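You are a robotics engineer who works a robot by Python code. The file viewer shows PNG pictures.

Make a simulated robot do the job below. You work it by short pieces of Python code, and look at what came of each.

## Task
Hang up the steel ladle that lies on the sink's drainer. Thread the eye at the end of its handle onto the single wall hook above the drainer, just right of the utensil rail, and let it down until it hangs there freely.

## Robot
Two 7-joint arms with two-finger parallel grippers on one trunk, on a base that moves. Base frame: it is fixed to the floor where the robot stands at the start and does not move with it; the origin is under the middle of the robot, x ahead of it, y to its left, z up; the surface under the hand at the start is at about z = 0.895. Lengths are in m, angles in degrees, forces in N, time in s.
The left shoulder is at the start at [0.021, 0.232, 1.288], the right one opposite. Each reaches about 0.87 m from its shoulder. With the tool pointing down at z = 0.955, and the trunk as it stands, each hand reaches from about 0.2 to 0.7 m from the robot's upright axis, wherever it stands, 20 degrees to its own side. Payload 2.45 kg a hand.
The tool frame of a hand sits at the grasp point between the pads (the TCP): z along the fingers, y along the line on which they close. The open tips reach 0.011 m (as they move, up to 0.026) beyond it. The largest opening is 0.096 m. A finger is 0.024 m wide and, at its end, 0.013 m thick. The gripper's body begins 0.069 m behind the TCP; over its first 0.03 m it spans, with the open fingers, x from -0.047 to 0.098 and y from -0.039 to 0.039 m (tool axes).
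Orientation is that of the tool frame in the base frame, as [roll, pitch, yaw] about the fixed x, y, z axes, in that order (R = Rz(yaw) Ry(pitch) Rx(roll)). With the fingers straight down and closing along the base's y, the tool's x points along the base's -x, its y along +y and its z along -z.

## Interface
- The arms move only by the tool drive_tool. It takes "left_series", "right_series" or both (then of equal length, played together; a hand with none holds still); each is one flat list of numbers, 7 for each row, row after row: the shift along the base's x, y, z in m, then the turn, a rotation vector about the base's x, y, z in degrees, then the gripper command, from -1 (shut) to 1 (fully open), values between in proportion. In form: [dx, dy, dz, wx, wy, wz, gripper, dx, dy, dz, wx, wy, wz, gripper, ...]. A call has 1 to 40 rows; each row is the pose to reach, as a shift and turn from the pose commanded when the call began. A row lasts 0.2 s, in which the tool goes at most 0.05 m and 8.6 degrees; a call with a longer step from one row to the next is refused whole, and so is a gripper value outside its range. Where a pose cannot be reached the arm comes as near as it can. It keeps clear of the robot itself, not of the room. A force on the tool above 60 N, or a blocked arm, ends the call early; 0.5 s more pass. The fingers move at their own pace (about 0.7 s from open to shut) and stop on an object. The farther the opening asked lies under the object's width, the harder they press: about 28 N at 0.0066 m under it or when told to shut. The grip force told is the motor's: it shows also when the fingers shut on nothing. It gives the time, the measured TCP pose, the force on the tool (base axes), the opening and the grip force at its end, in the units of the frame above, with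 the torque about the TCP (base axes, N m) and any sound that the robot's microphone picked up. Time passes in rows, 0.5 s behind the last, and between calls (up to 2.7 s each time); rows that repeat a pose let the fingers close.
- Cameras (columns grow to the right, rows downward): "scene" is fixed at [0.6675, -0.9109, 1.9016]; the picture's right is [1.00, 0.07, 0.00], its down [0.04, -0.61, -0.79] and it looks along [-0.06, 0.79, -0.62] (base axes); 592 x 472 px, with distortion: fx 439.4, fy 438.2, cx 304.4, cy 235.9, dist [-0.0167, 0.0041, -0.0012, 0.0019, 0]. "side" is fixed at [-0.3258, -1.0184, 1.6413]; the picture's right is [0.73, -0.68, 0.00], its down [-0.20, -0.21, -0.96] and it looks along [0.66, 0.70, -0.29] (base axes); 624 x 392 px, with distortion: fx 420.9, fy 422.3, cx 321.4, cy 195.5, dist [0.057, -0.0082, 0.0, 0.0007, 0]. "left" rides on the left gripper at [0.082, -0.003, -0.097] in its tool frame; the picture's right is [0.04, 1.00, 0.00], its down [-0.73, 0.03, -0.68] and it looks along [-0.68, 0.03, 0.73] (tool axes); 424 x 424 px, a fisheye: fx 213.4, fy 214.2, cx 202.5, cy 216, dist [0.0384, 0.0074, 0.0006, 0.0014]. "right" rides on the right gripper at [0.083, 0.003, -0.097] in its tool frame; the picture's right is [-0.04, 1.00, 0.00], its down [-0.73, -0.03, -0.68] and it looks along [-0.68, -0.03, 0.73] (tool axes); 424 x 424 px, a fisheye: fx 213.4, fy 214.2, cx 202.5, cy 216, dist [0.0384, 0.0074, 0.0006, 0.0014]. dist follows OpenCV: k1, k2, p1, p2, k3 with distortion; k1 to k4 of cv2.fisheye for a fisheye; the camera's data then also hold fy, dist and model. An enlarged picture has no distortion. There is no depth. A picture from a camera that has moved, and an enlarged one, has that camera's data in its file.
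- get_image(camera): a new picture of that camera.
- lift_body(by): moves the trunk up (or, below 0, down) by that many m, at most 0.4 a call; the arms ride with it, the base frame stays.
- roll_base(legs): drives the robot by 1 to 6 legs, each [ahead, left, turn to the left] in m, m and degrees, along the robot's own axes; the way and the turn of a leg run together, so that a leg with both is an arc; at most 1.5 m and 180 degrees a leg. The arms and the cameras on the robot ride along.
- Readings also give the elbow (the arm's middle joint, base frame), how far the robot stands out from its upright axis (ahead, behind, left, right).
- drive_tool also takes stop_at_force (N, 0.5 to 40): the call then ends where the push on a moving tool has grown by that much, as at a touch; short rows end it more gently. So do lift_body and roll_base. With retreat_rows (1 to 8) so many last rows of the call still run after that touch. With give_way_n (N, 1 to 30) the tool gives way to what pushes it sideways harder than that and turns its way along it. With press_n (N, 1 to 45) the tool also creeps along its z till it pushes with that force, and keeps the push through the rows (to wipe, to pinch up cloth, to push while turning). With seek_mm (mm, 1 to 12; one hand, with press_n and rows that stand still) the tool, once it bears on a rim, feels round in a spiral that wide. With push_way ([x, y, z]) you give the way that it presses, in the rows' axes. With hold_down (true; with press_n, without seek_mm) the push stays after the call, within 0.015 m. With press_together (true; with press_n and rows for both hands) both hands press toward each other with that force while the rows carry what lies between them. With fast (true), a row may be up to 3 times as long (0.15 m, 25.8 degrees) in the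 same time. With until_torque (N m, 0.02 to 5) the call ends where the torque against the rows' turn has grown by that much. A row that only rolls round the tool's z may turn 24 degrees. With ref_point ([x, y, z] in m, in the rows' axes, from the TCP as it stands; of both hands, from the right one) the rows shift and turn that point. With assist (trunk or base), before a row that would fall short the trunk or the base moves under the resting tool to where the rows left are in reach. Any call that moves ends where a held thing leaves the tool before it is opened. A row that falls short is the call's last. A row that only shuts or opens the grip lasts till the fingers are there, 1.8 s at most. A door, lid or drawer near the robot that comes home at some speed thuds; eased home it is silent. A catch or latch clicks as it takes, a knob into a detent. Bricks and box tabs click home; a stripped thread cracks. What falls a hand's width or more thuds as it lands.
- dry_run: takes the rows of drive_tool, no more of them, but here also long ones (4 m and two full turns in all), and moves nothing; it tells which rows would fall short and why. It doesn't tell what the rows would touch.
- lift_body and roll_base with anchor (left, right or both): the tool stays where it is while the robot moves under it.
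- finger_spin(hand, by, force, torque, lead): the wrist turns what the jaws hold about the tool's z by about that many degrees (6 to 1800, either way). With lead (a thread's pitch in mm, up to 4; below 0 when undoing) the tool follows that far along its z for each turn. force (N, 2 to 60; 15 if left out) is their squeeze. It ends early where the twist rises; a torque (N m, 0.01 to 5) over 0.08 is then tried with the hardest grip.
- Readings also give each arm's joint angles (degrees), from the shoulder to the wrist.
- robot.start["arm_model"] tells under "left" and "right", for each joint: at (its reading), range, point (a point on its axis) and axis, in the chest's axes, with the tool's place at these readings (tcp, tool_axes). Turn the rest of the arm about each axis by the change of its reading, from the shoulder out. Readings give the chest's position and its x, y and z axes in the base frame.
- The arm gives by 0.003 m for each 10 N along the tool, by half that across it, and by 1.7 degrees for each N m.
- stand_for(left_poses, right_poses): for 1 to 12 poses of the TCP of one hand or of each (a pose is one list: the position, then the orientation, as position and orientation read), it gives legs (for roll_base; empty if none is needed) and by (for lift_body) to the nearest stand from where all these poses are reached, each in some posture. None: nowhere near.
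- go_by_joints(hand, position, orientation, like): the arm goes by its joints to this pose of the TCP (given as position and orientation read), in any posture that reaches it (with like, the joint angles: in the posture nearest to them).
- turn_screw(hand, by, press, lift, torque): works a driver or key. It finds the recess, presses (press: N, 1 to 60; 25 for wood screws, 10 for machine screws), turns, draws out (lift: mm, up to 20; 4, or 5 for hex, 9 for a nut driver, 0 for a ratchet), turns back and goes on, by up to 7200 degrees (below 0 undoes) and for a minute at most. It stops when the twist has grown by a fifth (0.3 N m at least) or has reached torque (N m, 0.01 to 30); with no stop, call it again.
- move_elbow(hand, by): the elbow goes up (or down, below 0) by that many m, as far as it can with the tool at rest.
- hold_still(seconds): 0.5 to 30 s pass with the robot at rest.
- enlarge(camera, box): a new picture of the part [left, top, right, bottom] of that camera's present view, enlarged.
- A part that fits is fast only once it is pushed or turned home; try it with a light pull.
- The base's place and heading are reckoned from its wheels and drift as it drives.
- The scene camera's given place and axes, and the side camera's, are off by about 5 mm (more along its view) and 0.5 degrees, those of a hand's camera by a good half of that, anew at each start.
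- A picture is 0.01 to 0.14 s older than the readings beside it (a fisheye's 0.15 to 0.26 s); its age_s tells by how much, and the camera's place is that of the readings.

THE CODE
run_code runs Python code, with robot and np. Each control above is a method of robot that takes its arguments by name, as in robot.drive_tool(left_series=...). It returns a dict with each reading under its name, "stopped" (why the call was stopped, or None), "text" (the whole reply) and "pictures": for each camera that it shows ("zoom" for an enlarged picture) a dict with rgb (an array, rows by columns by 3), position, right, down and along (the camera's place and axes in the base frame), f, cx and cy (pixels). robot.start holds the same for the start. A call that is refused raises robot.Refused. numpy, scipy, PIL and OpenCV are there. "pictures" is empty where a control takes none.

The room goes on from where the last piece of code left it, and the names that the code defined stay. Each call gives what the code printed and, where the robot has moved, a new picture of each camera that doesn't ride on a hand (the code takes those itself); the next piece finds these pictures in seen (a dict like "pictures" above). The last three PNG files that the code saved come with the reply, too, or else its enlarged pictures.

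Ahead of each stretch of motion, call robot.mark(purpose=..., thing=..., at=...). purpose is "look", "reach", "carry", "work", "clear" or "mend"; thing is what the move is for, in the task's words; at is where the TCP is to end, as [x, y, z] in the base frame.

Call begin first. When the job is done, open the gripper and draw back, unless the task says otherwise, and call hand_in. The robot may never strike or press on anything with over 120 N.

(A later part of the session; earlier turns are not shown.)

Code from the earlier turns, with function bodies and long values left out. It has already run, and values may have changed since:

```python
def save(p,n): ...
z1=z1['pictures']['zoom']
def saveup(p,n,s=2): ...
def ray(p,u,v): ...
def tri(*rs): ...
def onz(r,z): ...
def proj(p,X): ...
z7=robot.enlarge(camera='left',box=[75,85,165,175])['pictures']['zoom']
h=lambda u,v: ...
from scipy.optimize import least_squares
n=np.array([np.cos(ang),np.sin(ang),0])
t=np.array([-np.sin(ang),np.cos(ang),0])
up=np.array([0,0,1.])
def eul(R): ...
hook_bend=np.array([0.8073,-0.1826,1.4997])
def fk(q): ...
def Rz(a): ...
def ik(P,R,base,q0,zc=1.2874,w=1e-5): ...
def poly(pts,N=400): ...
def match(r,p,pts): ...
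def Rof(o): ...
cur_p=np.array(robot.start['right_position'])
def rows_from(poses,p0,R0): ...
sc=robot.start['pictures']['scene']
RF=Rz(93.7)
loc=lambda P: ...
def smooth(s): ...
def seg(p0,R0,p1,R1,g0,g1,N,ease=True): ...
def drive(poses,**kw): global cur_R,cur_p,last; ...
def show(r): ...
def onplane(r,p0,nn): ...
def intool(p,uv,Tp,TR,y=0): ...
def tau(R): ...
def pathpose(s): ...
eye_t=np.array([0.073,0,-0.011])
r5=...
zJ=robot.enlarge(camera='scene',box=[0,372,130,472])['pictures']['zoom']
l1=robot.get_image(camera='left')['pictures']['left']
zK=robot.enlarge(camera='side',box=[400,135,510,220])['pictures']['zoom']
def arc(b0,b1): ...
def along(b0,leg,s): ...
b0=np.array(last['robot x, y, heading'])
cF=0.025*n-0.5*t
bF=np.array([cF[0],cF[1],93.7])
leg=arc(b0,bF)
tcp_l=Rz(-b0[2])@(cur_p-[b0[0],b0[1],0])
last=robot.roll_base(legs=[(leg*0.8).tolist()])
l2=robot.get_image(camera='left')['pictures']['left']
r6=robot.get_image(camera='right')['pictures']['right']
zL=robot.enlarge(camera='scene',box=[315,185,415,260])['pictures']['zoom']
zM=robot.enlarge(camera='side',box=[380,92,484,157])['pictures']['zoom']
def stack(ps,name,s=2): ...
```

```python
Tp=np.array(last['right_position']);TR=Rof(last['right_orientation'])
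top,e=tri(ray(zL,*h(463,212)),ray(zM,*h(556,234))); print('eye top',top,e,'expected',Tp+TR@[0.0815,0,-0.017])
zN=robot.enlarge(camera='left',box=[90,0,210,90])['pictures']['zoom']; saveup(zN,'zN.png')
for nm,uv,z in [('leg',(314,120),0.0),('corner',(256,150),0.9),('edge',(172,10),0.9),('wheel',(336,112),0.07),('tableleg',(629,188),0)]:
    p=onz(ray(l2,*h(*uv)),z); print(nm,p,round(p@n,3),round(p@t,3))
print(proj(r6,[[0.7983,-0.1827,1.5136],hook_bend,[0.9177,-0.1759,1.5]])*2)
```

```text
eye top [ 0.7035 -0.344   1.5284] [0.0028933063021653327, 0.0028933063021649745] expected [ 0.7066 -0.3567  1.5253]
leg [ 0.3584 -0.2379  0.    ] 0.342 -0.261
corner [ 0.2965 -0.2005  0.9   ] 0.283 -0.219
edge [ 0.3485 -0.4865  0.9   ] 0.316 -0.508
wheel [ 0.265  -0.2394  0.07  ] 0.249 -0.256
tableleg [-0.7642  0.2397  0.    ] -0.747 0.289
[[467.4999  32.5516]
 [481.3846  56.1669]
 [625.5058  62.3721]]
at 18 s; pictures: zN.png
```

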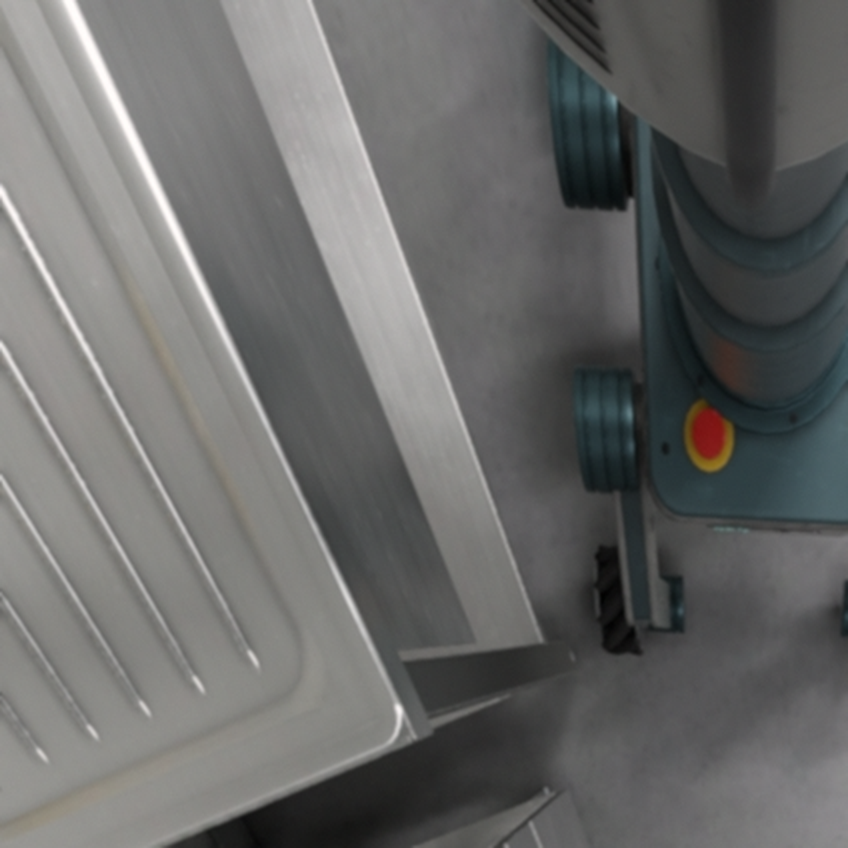

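```python
pp={}
for nm,uv,z in [('foot',(574,648),0.0),('shelf1',(542,641),0.2),('shelf2',(311,0),0.2),('edge1',(404,700),0.9),('edge2',(78,0),0.9),('wheel',(603,648),0.07),('hub',(595,600),0.07),('rib1',(257,670),0.892),('rib1b',(0,185),0.892),('rib5',(46,761),0.892)]:
    p=onz(ray(zN,*h(*uv)),z); pp[nm]=p; print(nm,p,round(p@n,3),round(p@t,3))
for a,b in [('shelf1','shelf2'),('edge1','edge2'),('rib1','rib1b')]:
    d=pp[a]-pp[b]; print(np.degrees(np.arctan2(d[1],d[0])))
d=onz(ray(z7,*h(545,210)),0.892)-onz(ray(z7,*h(0,232)),0.892); print('start',np.degrees(np.arctan2(d[1],d[0])))
d=onz(ray(z1,317,155),0.892)-onz(ray(z1,290,475),0.892); print('scene',np.degrees(np.arctan2(d[1],d[0])))
obs=[(zN,h(257,670),[0.3807,-0.2489,0.8935]),(zN,h(46,761),[0.5606,-0.2375,0.8948]),(l2,h(629,188),[-0.79,0.234,0]),
 (r6,h(487,37),[0.7983,-0.1827,1.5136]),(r6,h(499,57),hook_bend),(r6,h(642,67),[0.9177,-0.1759,1.5])]
def w2o(x,P): return Rz(x[2])@(np.array(P)-[0.7,-0.35,0])+[0.7+x[0],-0.35+x[1],0]
def f(x):
    r=[]
    for im,uv,P in obs:
        o,d=ray(im,*uv); v=w2o(x,P)-o; r+=list(np.cross(v,d)/(0.003+0.005*np.linalg.norm(v)))
    return r+list((w2o(x,top)-(Tp+TR@[0.0815,0,-0.017]))[:2]/0.003)
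s=least_squares(f,[0,0,0]); drift=s.x; print(drift,s.fun.round(1)); print(w2o(drift,hook_bend))
```

```text
foot [ 0.3197 -0.2354  0.    ] 0.304 -0.256
shelf1 [ 0.3227 -0.2466  0.2   ] 0.306 -0.267
shelf2 [ 0.3464 -0.706   0.2   ] 0.3 -0.727
edge1 [ 0.2916 -0.2171  0.9   ] 0.277 -0.236
edge2 [ 0.3084 -0.4892  0.9   ] 0.276 -0.508
wheel [ 0.2688 -0.2241  0.07  ] 0.254 -0.241
hub [ 0.2614 -0.2721  0.07  ] 0.243 -0.288
rib1 [ 0.3831 -0.2557  0.892 ] 0.366 -0.28
rib1b [ 0.3919 -0.4578  0.892 ] 0.361 -0.482
rib5 [ 0.5618 -0.2489  0.892 ] 0.545 -0.285
92.95298224508639
93.53356983974562
92.48235607331921
start 94.22189492864932
scene 93.95534046515442
[ 0.0023 -0.0118 -0.768 ] [ 0.1  0.2  0.  -0.1  0.5 -0.1 -0.2 -1.1 -0.2 -0.1  0.  -0.1  0.5 -0.2
  0.1  0.2 -0.1  0.5 -0.2  0.3]
[ 0.8118 -0.1958  1.4997]
at 18 s; pictures: none, as the robot has not moved
```

```python
n2=Rz(3.0)@[1,0,0]; t2=Rz(3.0)@[0,1,0]
b0=np.array(last['robot x, y, heading']); cF=0.03*n2-0.4985*t2; bF=np.array([cF[0],cF[1],93.0])
leg=arc(b0,bF); print(leg)
robot.mark(purpose='carry',thing='steel ladle',at=[float(x) for x in cF+Rz(93)@tcp_l])
last=robot.roll_base(legs=[leg.tolist()]); show(last)
def look():
    global zs,zd,zr,rf
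    zs=robot.enlarge(camera='scene',box=[345,130,445,205])['pictures']['zoom']
    zd=robot.enlarge(camera='side',box=[345,88,449,153])['pictures']['zoom']
    rf=robot.get_image(camera='right')['pictures']['right']
    saveup(zs,'zs.png');saveup(zd,'zd.png');saveup(rf,'rf.png')
look()
```

```text
[-0.0709 -0.089  19.3   ]
{'stopped': None, 'time': 19.9, 'right_position': [0.7302, -0.2076, 1.4407], 'right_orientation': [-179.5, -73.8, 92.6], 'right_force': [0.4, 1.0, -0.9], 'right_torque': [-0.03, -0.03, 0.07], 'right_opening': 0.0165, 'right_gripper_force': 28.2, 'right_joint angles': [74.4, 130.9, -51.7, 93.3, 142.7, -51.1, 142.8], 'right_elbow': [0.5736, -0.6439, 1.3648], 'robot x, y, heading': [0.0593, -0.4991, 92.8], 'chest position': [0.0623, -0.4954, 1.2863]}
at 20 s; pictures: scene, side, zs.png, zd.png, rf.png
```

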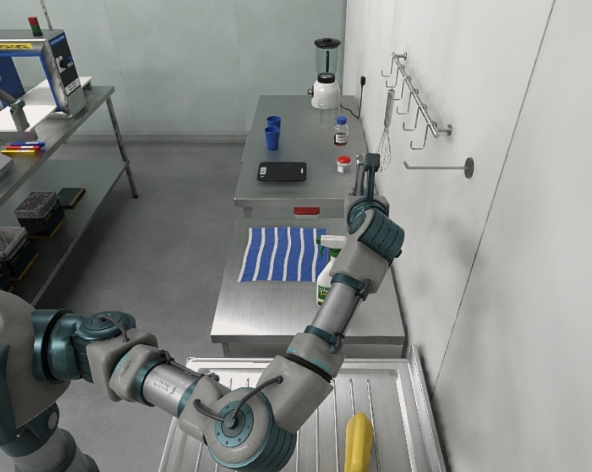

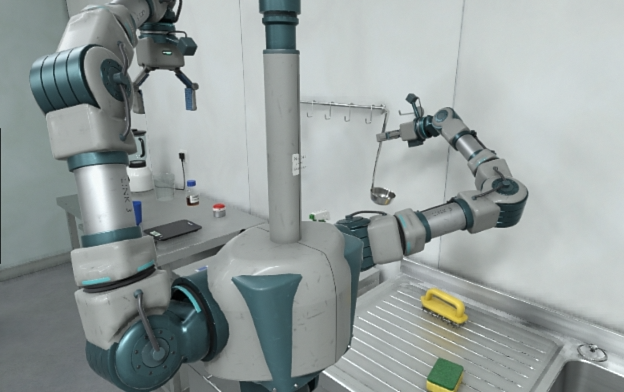

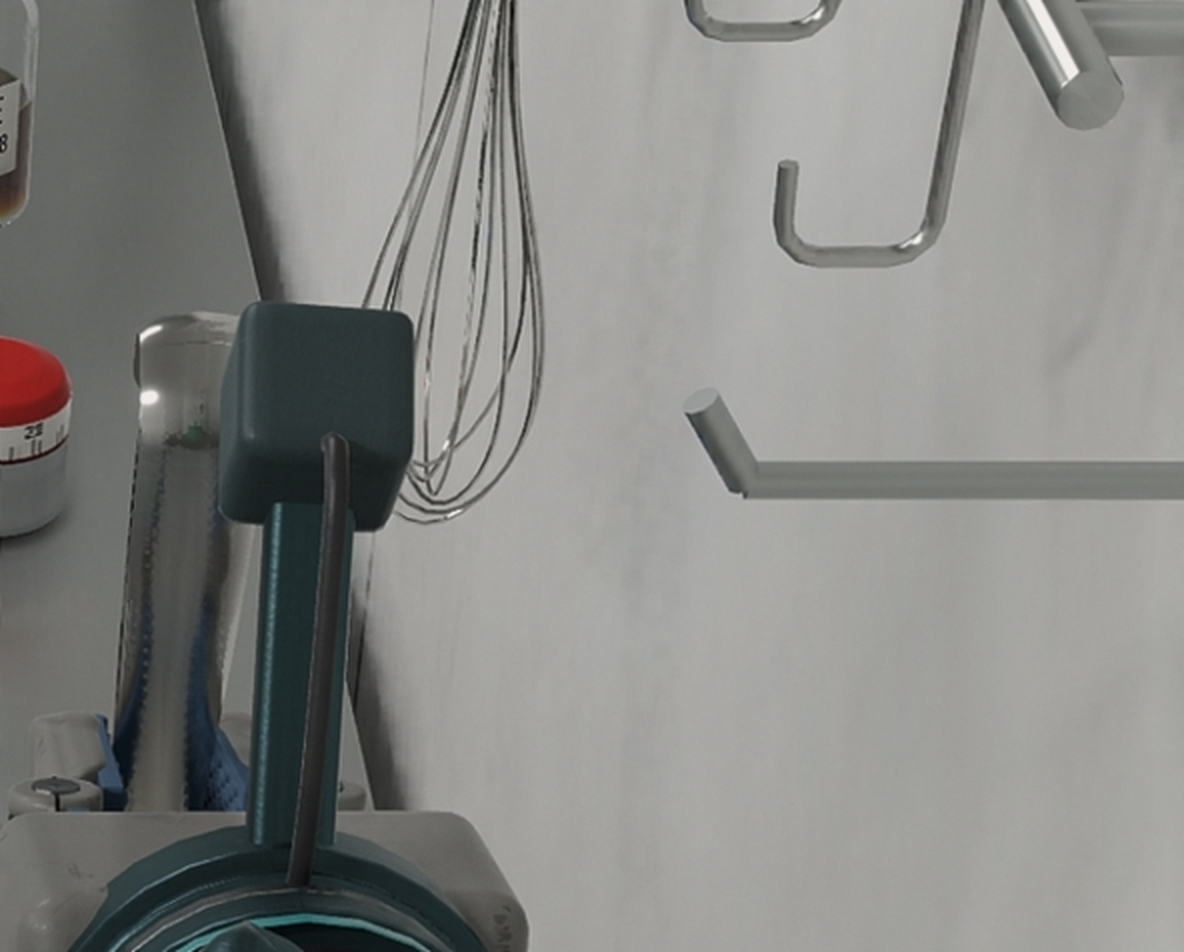

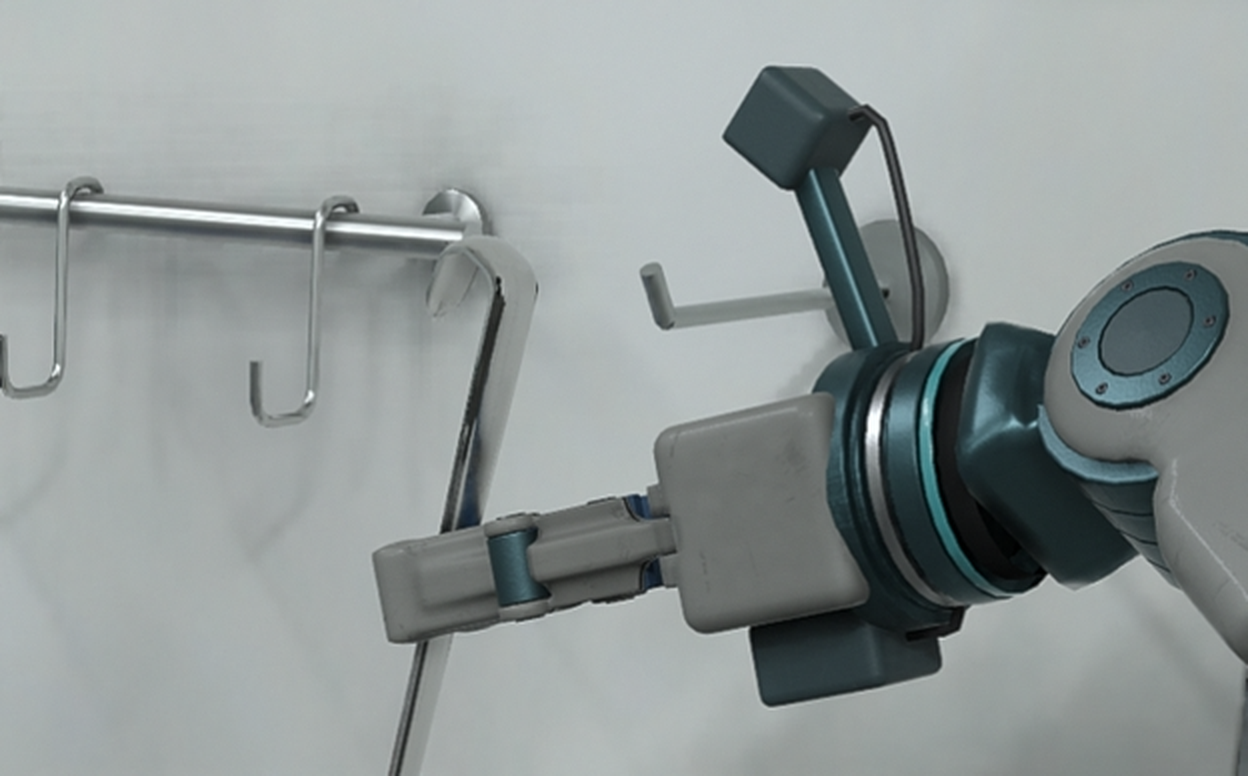

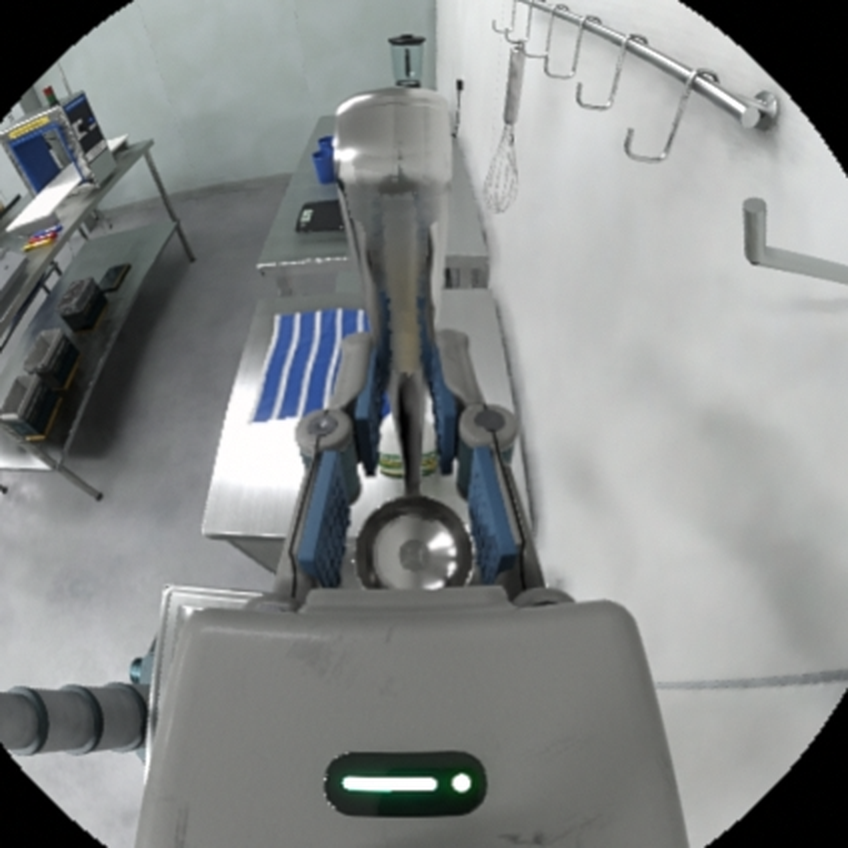

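```python
Tp=np.array(last['right_position']);TR=Rof(last['right_orientation'])
tipW,e=tri(ray(zs,*h(702,401)),ray(zd,*h(651,268))); print(tipW,e)
def off(r,P): o,d=r; v=P-o; return v-(v@d)*d
oS=off(ray(zs,*h(702,401)),tipW); oD=off(ray(zd,*h(651,268)),tipW)
def rS(p,u,v): o,d=ray(p,*h(u,v)); return o+oS,d
def rD(p,u,v): o,d=ray(p,*h(u,v)); return o+oD,d
M=np.array([n,t,up]); rel=lambda P:(M@(P-tipW)*1000).round(1)
x,e=tri(rS(zs,747,480),rD(zd,667,320)); print('bend',rel(x),e)
x,e=tri(rS(zs,57,786),rD(zd,515,516)); print('hinge',rel(x),e)
x,e=tri(rS(zs,200,316),rD(zd,490,238)); print('eye top',rel(x),e)
# near edge: plane from the scene camera's left outline
for uv,tt in [((135,345),0.0),((139,420),-0.009),((125,620),-0.005)]:
    print('left edge',rel(onplane(rS(zs,*uv),tipW+tt*t,t)))
zO=robot.enlarge(camera='side',box=[372,100,408,123])['pictures']['zoom']; saveup(zO,'zO.png')
# hand camera: hook tip in tool frame from two places
x,e=tri(ray(r6,*h(487,37)),ray(rf,*h(754,205))); print('odo tip',x,e,'eye',Tp+TR@eye_t)
x,e=tri(ray(r6,*h(499,57)),ray(rf,*h(756,255))); print('odo bend',x,e)
```

```text
[ 0.7983 -0.1831  1.5139] [0.0018277482247269876, 0.0018277482247273005]
bend [  9.1   0.2 -14.2] [0.0003215314156760056, 0.0003215314156761094]
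hinge [-98.1 -26.7 -53.7] [5.183447439497626e-05, 5.1834474394952715e-05]
eye top [-78.5  -1.3  13.8] [0.0009486345639326911, 0.0009486345639328354]
left edge [-88.1   0.    9.3]
left edge [-87.7  -9.    1.2]
left edge [-86.8  -5.  -36.4]
odo tip [ 0.7991 -0.2068  1.5162] [0.0015764877704764256, 0.0015764877704769055] eye [ 0.7299 -0.1978  1.5139]
odo bend [ 0.8064 -0.2068  1.5053] [0.0012970149113473834, 0.0012970149113475625]
at 20 s; pictures: zO.png
```

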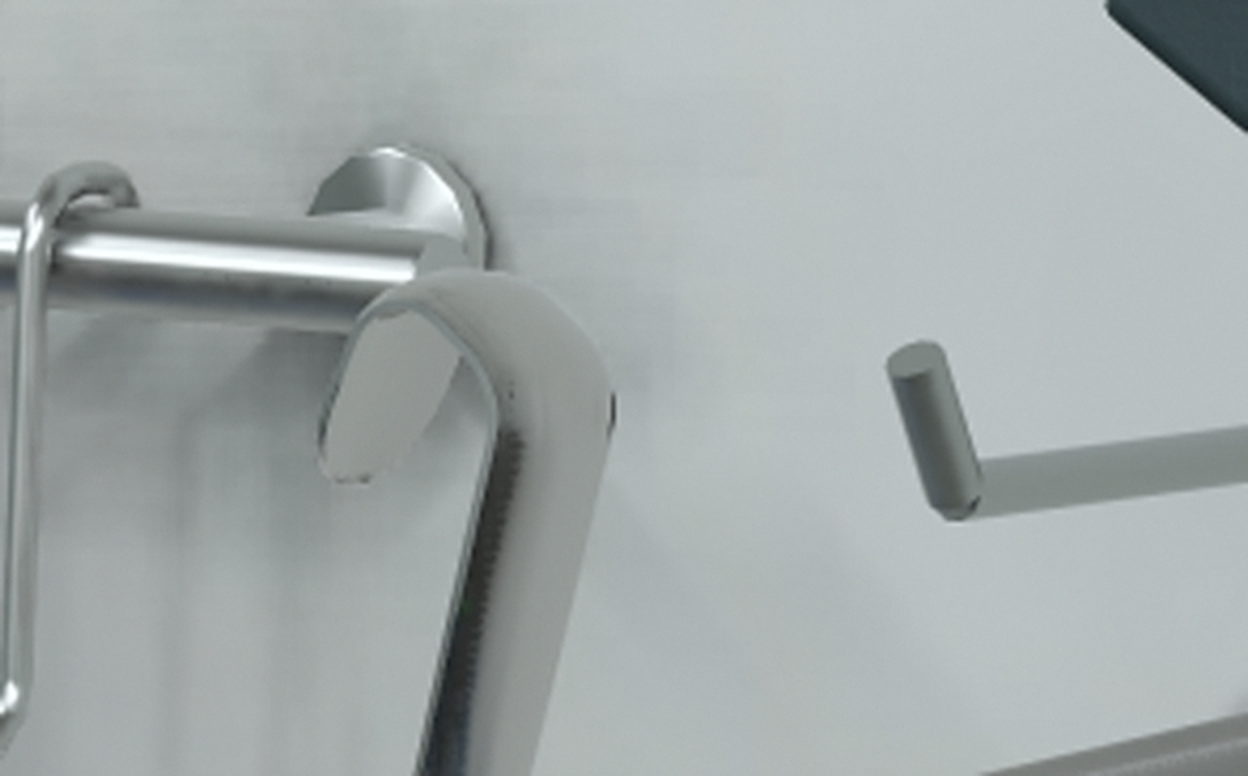

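```python
print('tip chk',rel(onplane(rD(zO,914,358),tipW,n)))
for uv in [(417,770),(457,580),(487,445),(494,415),(485,385),(465,355),(435,322),(415,309),(385,316),(362,330),(340,380),(323,430)]:
    print(uv,rel(onplane(rD(zO,*uv),tipW-0.0878*n,n)))
print('far side',[rel(onplane(rD(zO,*uv),tipW-0.0678*n,n)) for uv in [(615,405),(572,580),(462,360),(430,425)]])
print('tongue tip',rel(onplane(rD(zO,355,483),tipW-0.0778*n,n)))
# hand camera: eye edges and the hook's tip in the tool frame
for uv in [(336,150),(451,150)]:
    print(TR.T@(onplane(ray(rf,*h(*uv)),Tp-0.024*TR[:,2],TR[:,2])-Tp))
x=onplane(ray(rf,*h(754,205)),Tp+0.0775*n2,n2); print('tip by hand cam',x,np.array([n2,t2,up])@(x-Tp), 'eye',np.array([n2,t2,up])@(TR@eye_t))
a=onz(ray(rf,*h(775,257)),x[2]-0.014);b=onz(ray(rf,*h(845,273)),x[2]-0.014); print(a,b,np.degrees(np.arctan2(*(b-a)[[1,0]])))
```

```text
tip chk [-0.   0.2 -0.4]
(417, 770) [-87.8  -2.6 -33.5]
(457, 580) [-87.8  -6.3 -15. ]
(487, 445) [-87.8  -9.1  -2. ]
(494, 415) [-87.8  -9.8   0.9]
(485, 385) [-87.8  -8.6   3.6]
(465, 355) [-87.8  -6.1   6.3]
(435, 322) [-87.8  -2.5   9.2]
(415, 309) [-87.8  -0.1  10.3]
(385, 316) [-87.8   3.3   9.4]
(362, 330) [-87.8   6.    7.9]
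(340, 380) [-87.8   8.3   3. ]
(323, 430) [-87.8  10.1  -1.9]
far side [array([-67.8, -10. ,   0.4]), array([-67.8,  -5.9, -16.7]), array([-67.8,   8.1,   3.6]), array([-67.8,  11.5,  -2.9])]
tongue tip [-77.8  13.1  -7.9]
[ 0.0773 -0.0092 -0.024 ]
[ 0.0764  0.0092 -0.024 ]
tip by hand cam [ 0.8073 -0.1987  1.5139] [0.0775 0.0048 0.0732] eye [0.0002 0.0098 0.0732]
[ 0.8254 -0.1953  1.4999] [ 0.856  -0.194   1.4999] 2.294651997590121
at 20 s; pictures: none, as the robot has not moved
```

```python
cur_p=Tp.copy();cur_R=TR.copy()
n2=Rz(2.8)@[1,0,0]; t2=Rz(2.8)@[0,1,0]
T0=Tp+0.0778*n2   # TCP where the eye's middle is at the hook's tip
print(robot.dry_run(right_series=rows_from([(T0,cur_R,-1),(T0+0.045*n2-0.024*up,cur_R,-1),(T0+0.04*n2-0.024*up-0.07*t2,cur_R,-1)],cur_p,cur_R))['text'])
robot.mark(purpose='carry',thing='steel ladle',at=[float(x) for x in T0-0.02*n2])
drive(seg(cur_p,cur_R,T0-0.02*n2,cur_R,-1,-1,6))
def look():
    global zs,zd,rf
    zs=robot.enlarge(camera='scene',box=[380,130,480,205])['pictures']['zoom']
    zd=robot.enlarge(camera='side',box=[380,98,428,128])['pictures']['zoom']
    rf=robot.get_image(camera='right')['pictures']['right']
    saveup(zs,'zs.png');saveup(zd,'zd.png');saveup(rf,'rf.png')
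look()
```

```text
every row is in reach
{'stopped': None, 'time': 21.5, 'right_position': [0.7854, -0.2047, 1.4409], 'right_orientation': [179.8, -73.8, 93.2], 'right_force': [-0.4, -0.3, -1.0], 'right_torque': [0.0, 0.01, 0.01], 'right_opening': 0.0165, 'right_gripper_force': 27.6, 'right_joint angles': [73.0, 124.1, -49.9, 78.6, 142.6, -58.4, 136.5], 'right_elbow': [0.5942, -0.6066, 1.3589], "right joints allow a turn about the tool's z of": [40.0, -320.0], 'robot x, y, heading': [0.0577, -0.5014, 93.0], 'chest position': [0.0616, -0.4946, 1.2865]}
at 22 s; pictures: scene, side, zs.png, zd.png, rf.png
```

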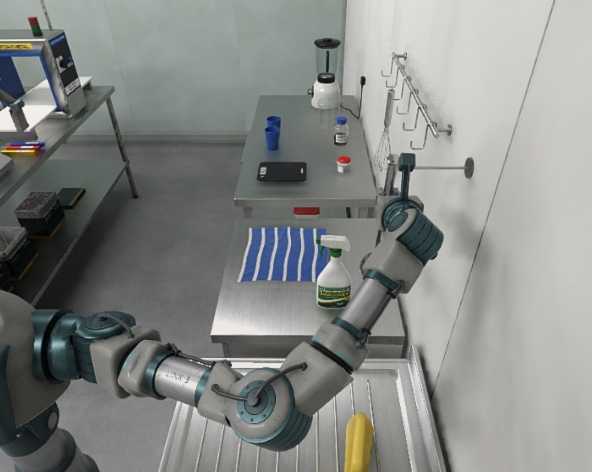

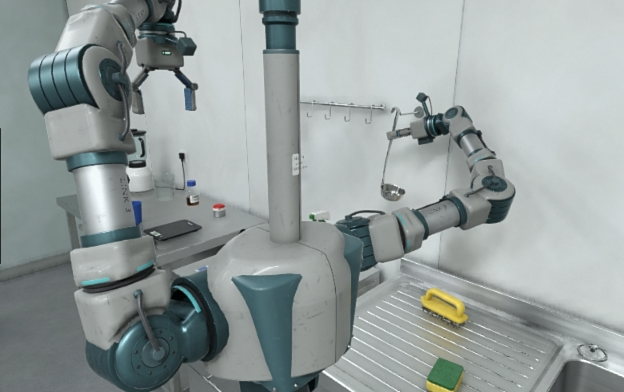

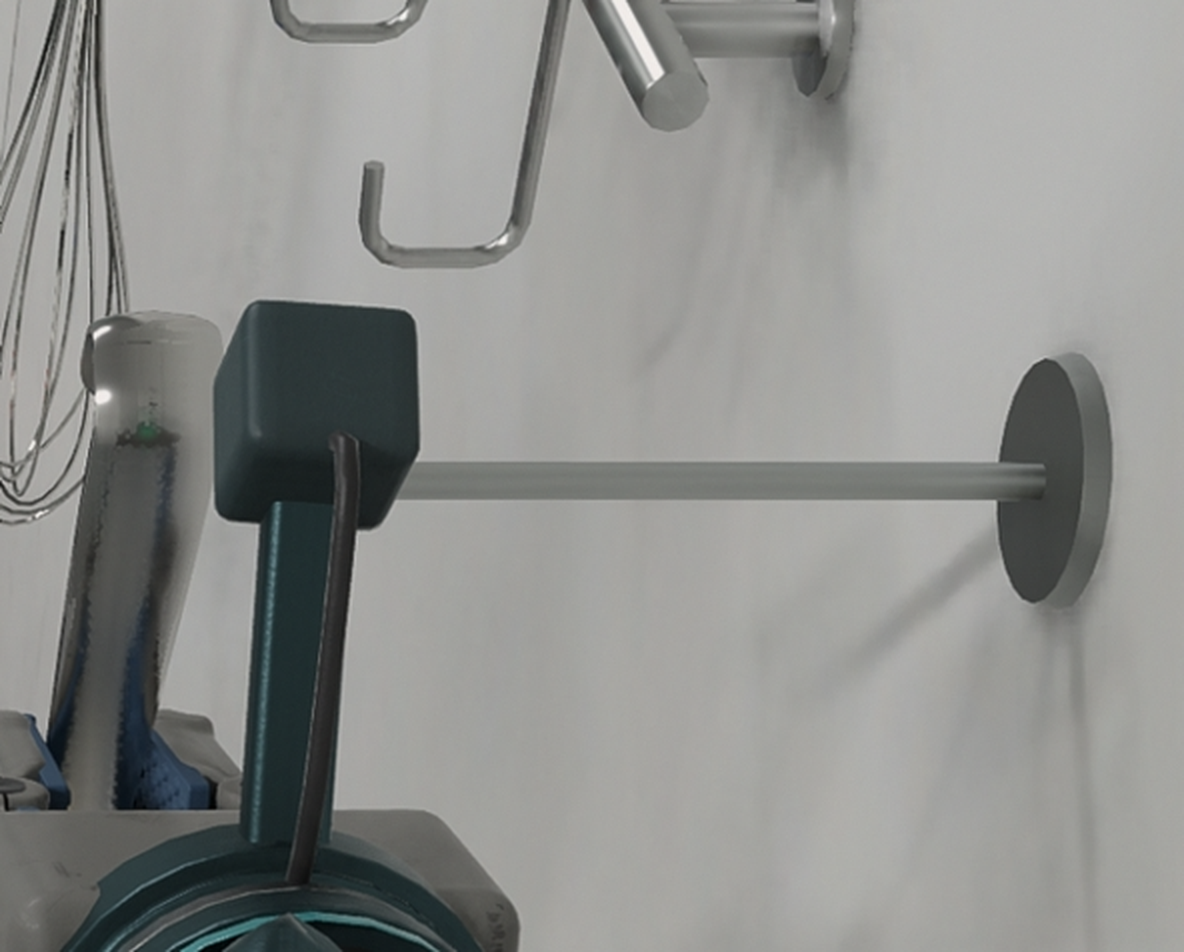

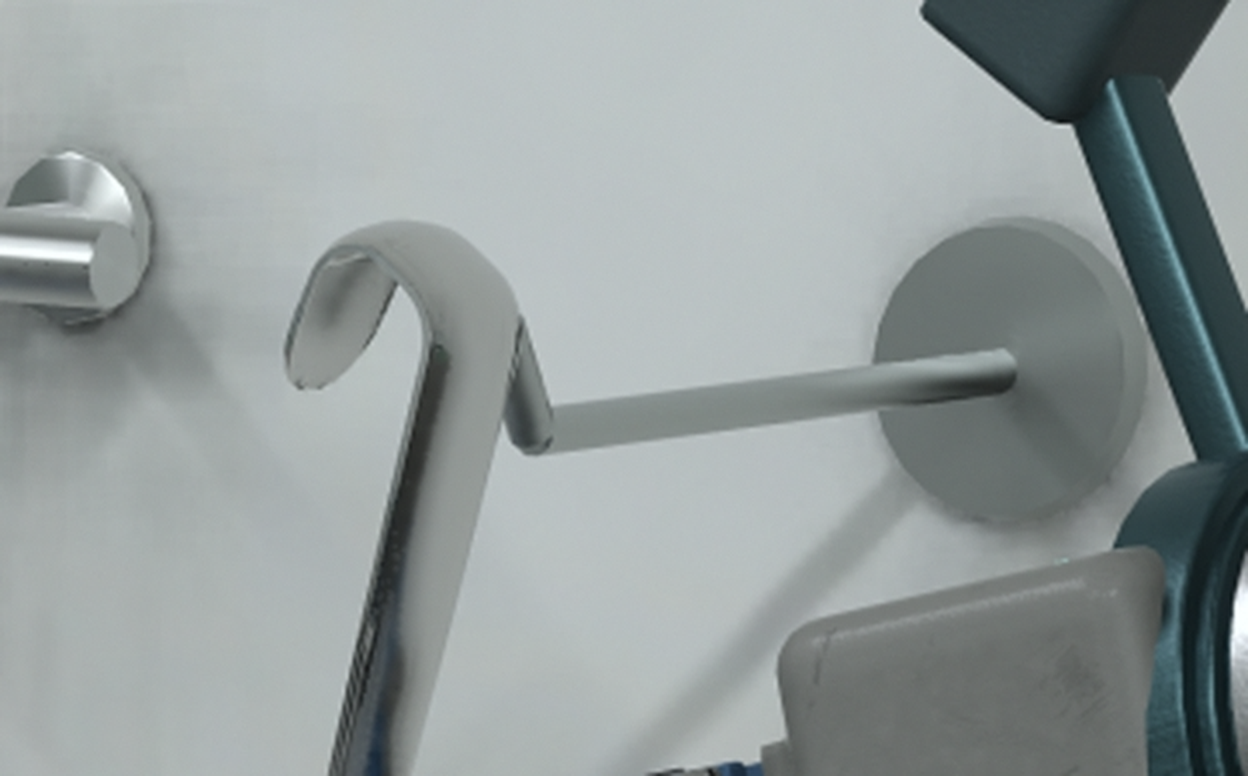

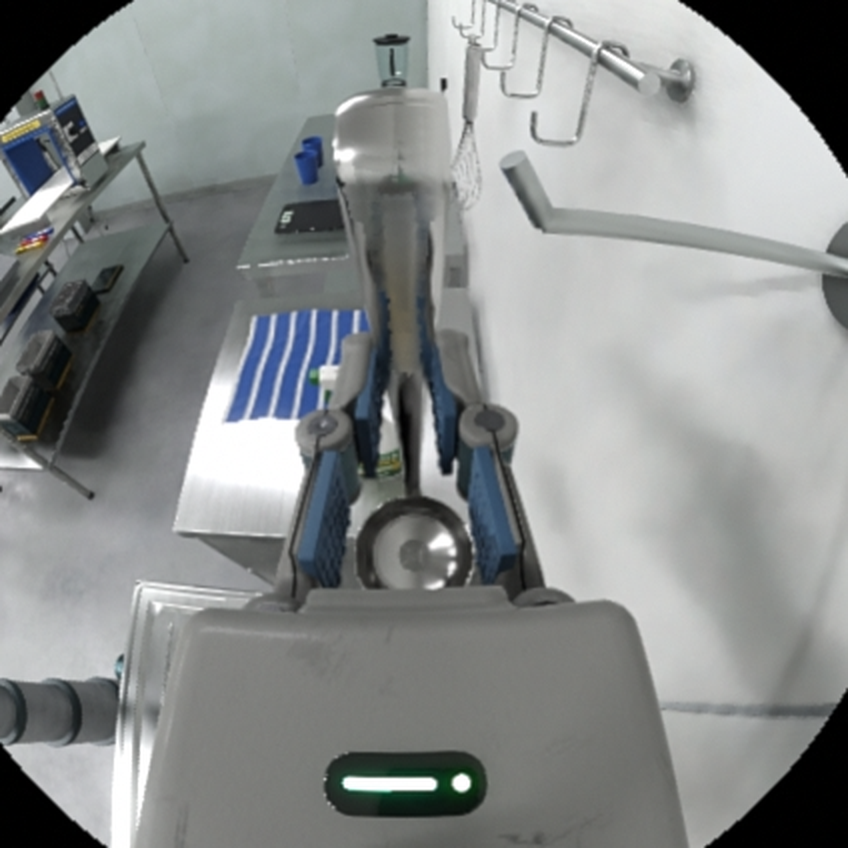

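```python
a=onplane(rS(zs,86,340),tipW,n*0+t); b=onplane(rS(zs,222,340),tipW,t); c=onplane(rS(zs,89,420),tipW-0.009*t,t)
print(rel(a),rel(b),rel(c))
for uv in [(330,770),(400,450),(425,335),(400,282),(362,252),(322,270),(287,350)]:
    print(uv,rel(onplane(rD(zd,*uv),(a+c)/2,n)))
print([rel(onplane(rD(zd,*uv),b,n)) for uv in [(520,318),(396,285),(365,355)]])
x,e=tri(rS(zs,1043,481),rD(zd,1008,370)); print('root',rel(x),e)
```

```text
[-32.3   0.   10.4] [-11.5   0.   10.5] [-32.1  -9.    1.5]
(330, 770) [-32.2   0.3 -52.5]
(400, 450) [-32.2  -7.6 -12.9]
(425, 335) [-32.2 -10.3   1.1]
(400, 282) [-32.2  -6.4   7.2]
(362, 252) [-32.2  -0.7  10.4]
(322, 270) [-32.2   5.    7.9]
(287, 350) [-32.2   9.5  -2. ]
[array([-11.5, -10.3,   1.7]), array([-11.5,   7.9,   4.6]), array([-11.5,  11.9,  -4.2])]
root [119.6  -1.1 -13.8] [0.0009144428637166684, 0.0009144428637166687]
at 22 s; pictures: none, as the robot has not moved
```

```python
S=cur_p.copy()
way=[(3,0),(8,0),(13,0),(18,0),(23,0),(28,-0.3),(32.5,-1.8),(36.5,-4.5),(40,-8),(44,-11),(48.5,-13),(53.5,-14),(58,-14.5),(61,-15)]
poses=[(S+a/1000*n2+b/1000*up+0.0004*t2,cur_R,-1) for a,b in way]
robot.mark(purpose='carry',thing='steel ladle, its eye onto the wall hook',at=[float(x) for x in poses[-1][0]])
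drive(poses,stop_at_force=5)
look()
```

```text
{'stopped': None, 'time': 24.9, 'right_position': [0.8454, -0.1997, 1.4262], 'right_orientation': [-179.9, -73.7, 93.0], 'right_force': [0.8, 0.3, -1.6], 'right_torque': [-0.02, -0.02, -0.02], 'right_opening': 0.0165, 'right_gripper_force': 28.2, 'right_joint angles': [73.4, 114.6, -46.4, 61.0, 138.2, -67.5, 130.1], 'right_elbow': [0.6141, -0.5597, 1.3449], "right joints allow a turn about the tool's z of": [50.0, -310.0], 'robot x, y, heading': [0.0577, -0.5014, 93.0], 'chest position': [0.0616, -0.4957, 1.2887]}
at 25 s; pictures: scene, side, zs.png, zd.png, rf.png
```

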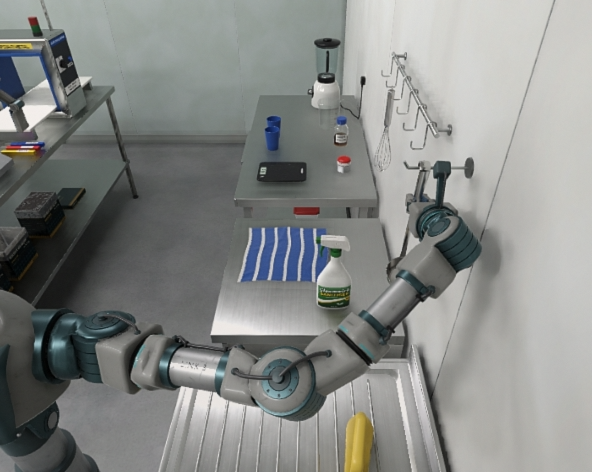

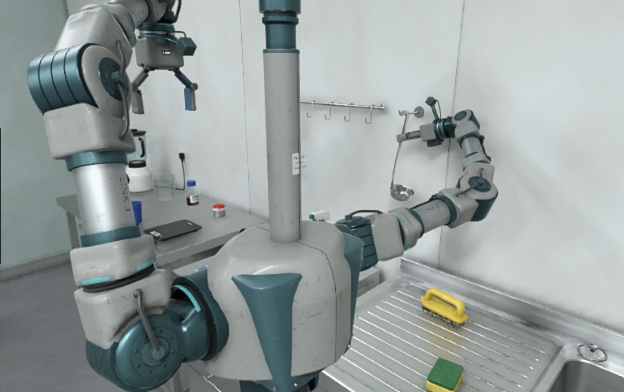

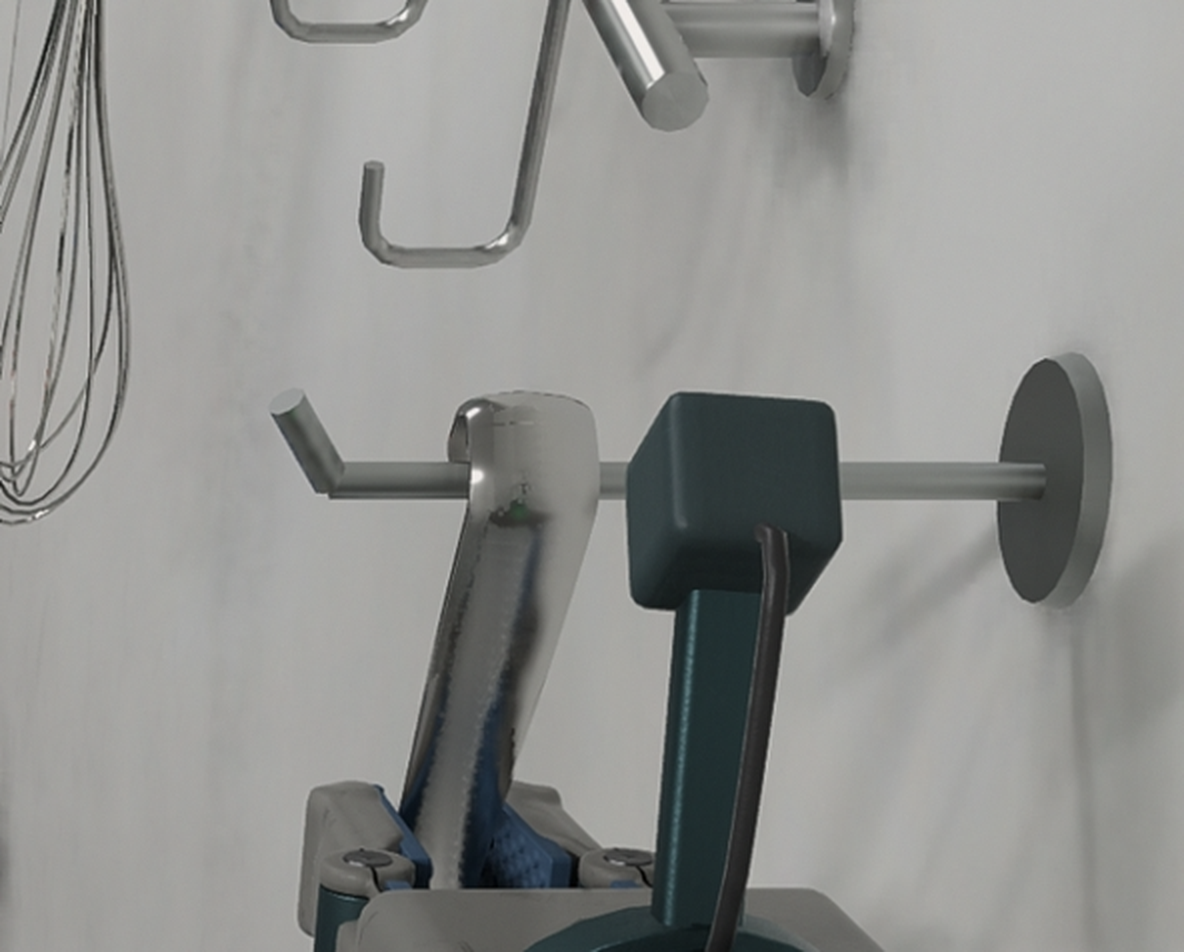

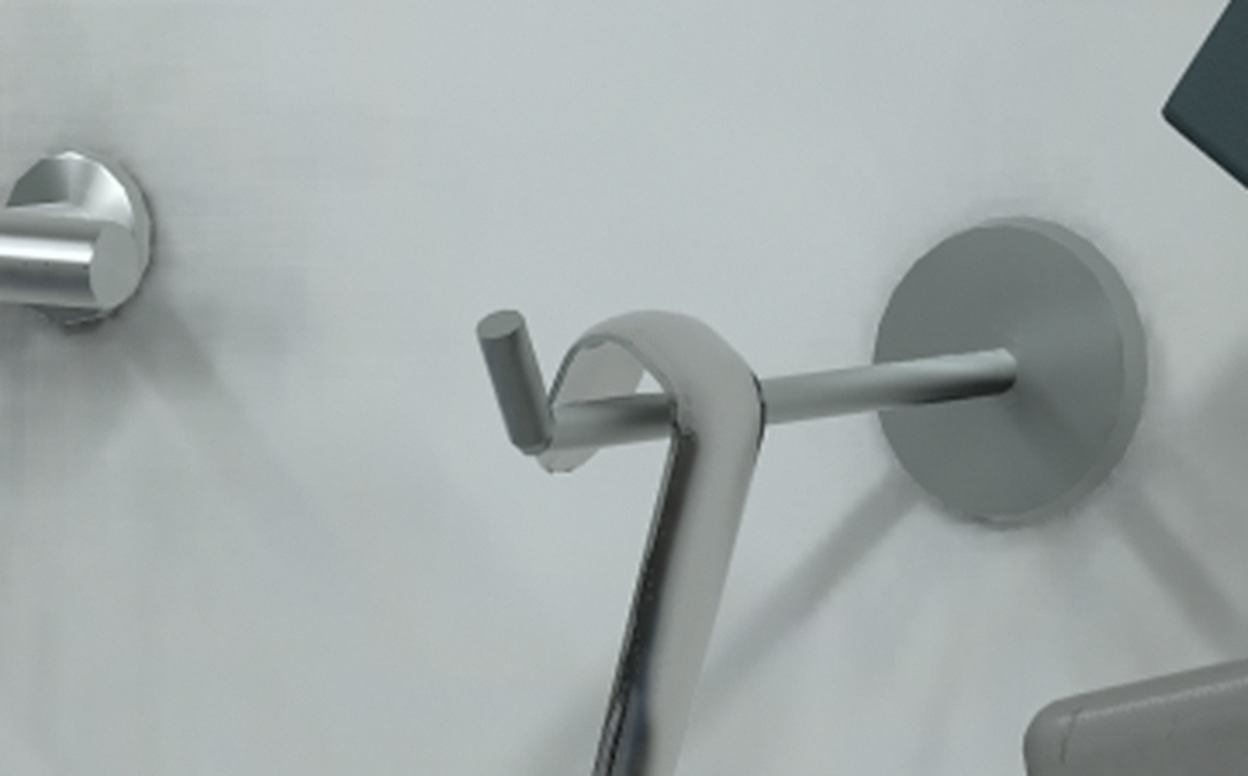

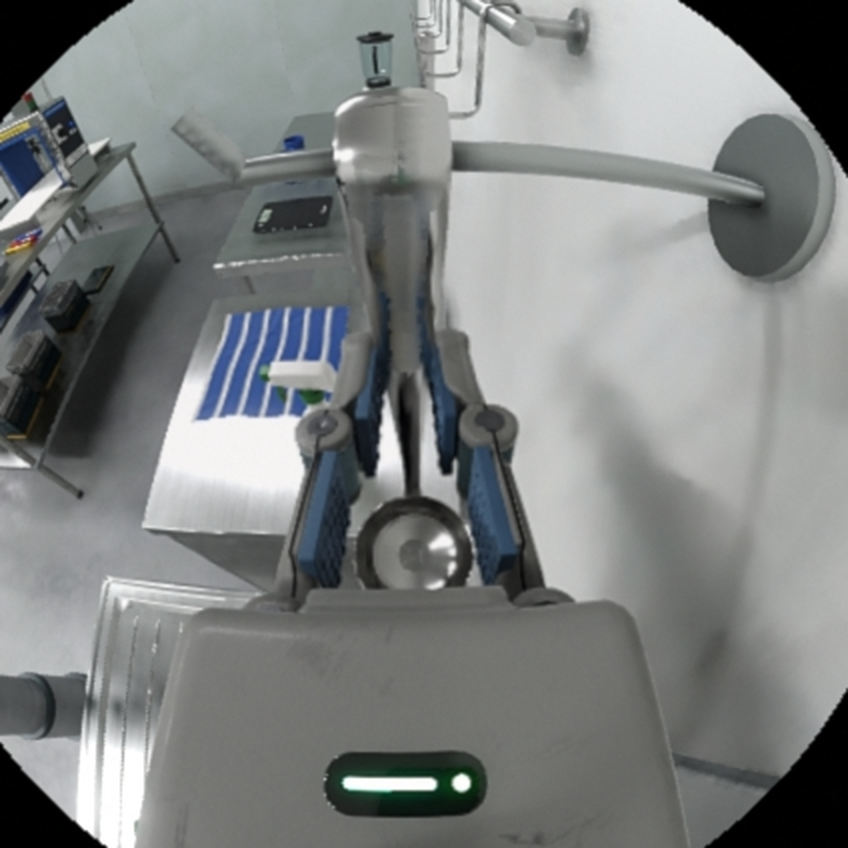

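```python
a=onplane(rS(zs,452,420),tipW,t); c=onplane(rS(zs,468,495),tipW-0.009*t,t)
print([rel(onplane(rD(zd,*uv),(a+c)/2,n)) for uv in [(672,420),(612,340),(575,355)]])
S=cur_p.copy()
poses=[(S-b/1000*up,cur_R,-1) for b in (1.5,3,4.2,5.2,6,6.7,7.3)]
robot.mark(purpose='carry',thing='steel ladle, down onto the wall hook',at=[float(x) for x in poses[-1][0]])
drive(poses,stop_at_force=3)
look()
```

```text
[array([ 26.9,  -8.8, -13.6]), array([26.9,  0.6, -4.3]), array([26.9,  6. , -6.5])]
{'stopped': None, 'time': 26.5, 'right_position': [0.8458, -0.2017, 1.4203], 'right_orientation': [179.7, -73.9, 93.3], 'right_force': [0.8, 0.6, 0.9], 'right_torque': [-0.04, 0.03, 0.01], 'right_opening': 0.0165, 'right_gripper_force': 28.3, 'right_joint angles': [74.8, 115.0, -48.3, 61.7, 138.5, -66.9, 129.5], 'right_elbow': [0.6122, -0.5632, 1.3418], "right joints allow a turn about the tool's z of": [50.0, -310.0], 'robot x, y, heading': [0.0577, -0.5014, 93.0], 'chest position': [0.0613, -0.4958, 1.2888]}
at 27 s; pictures: scene, side, zs.png, zd.png, rf.png
```

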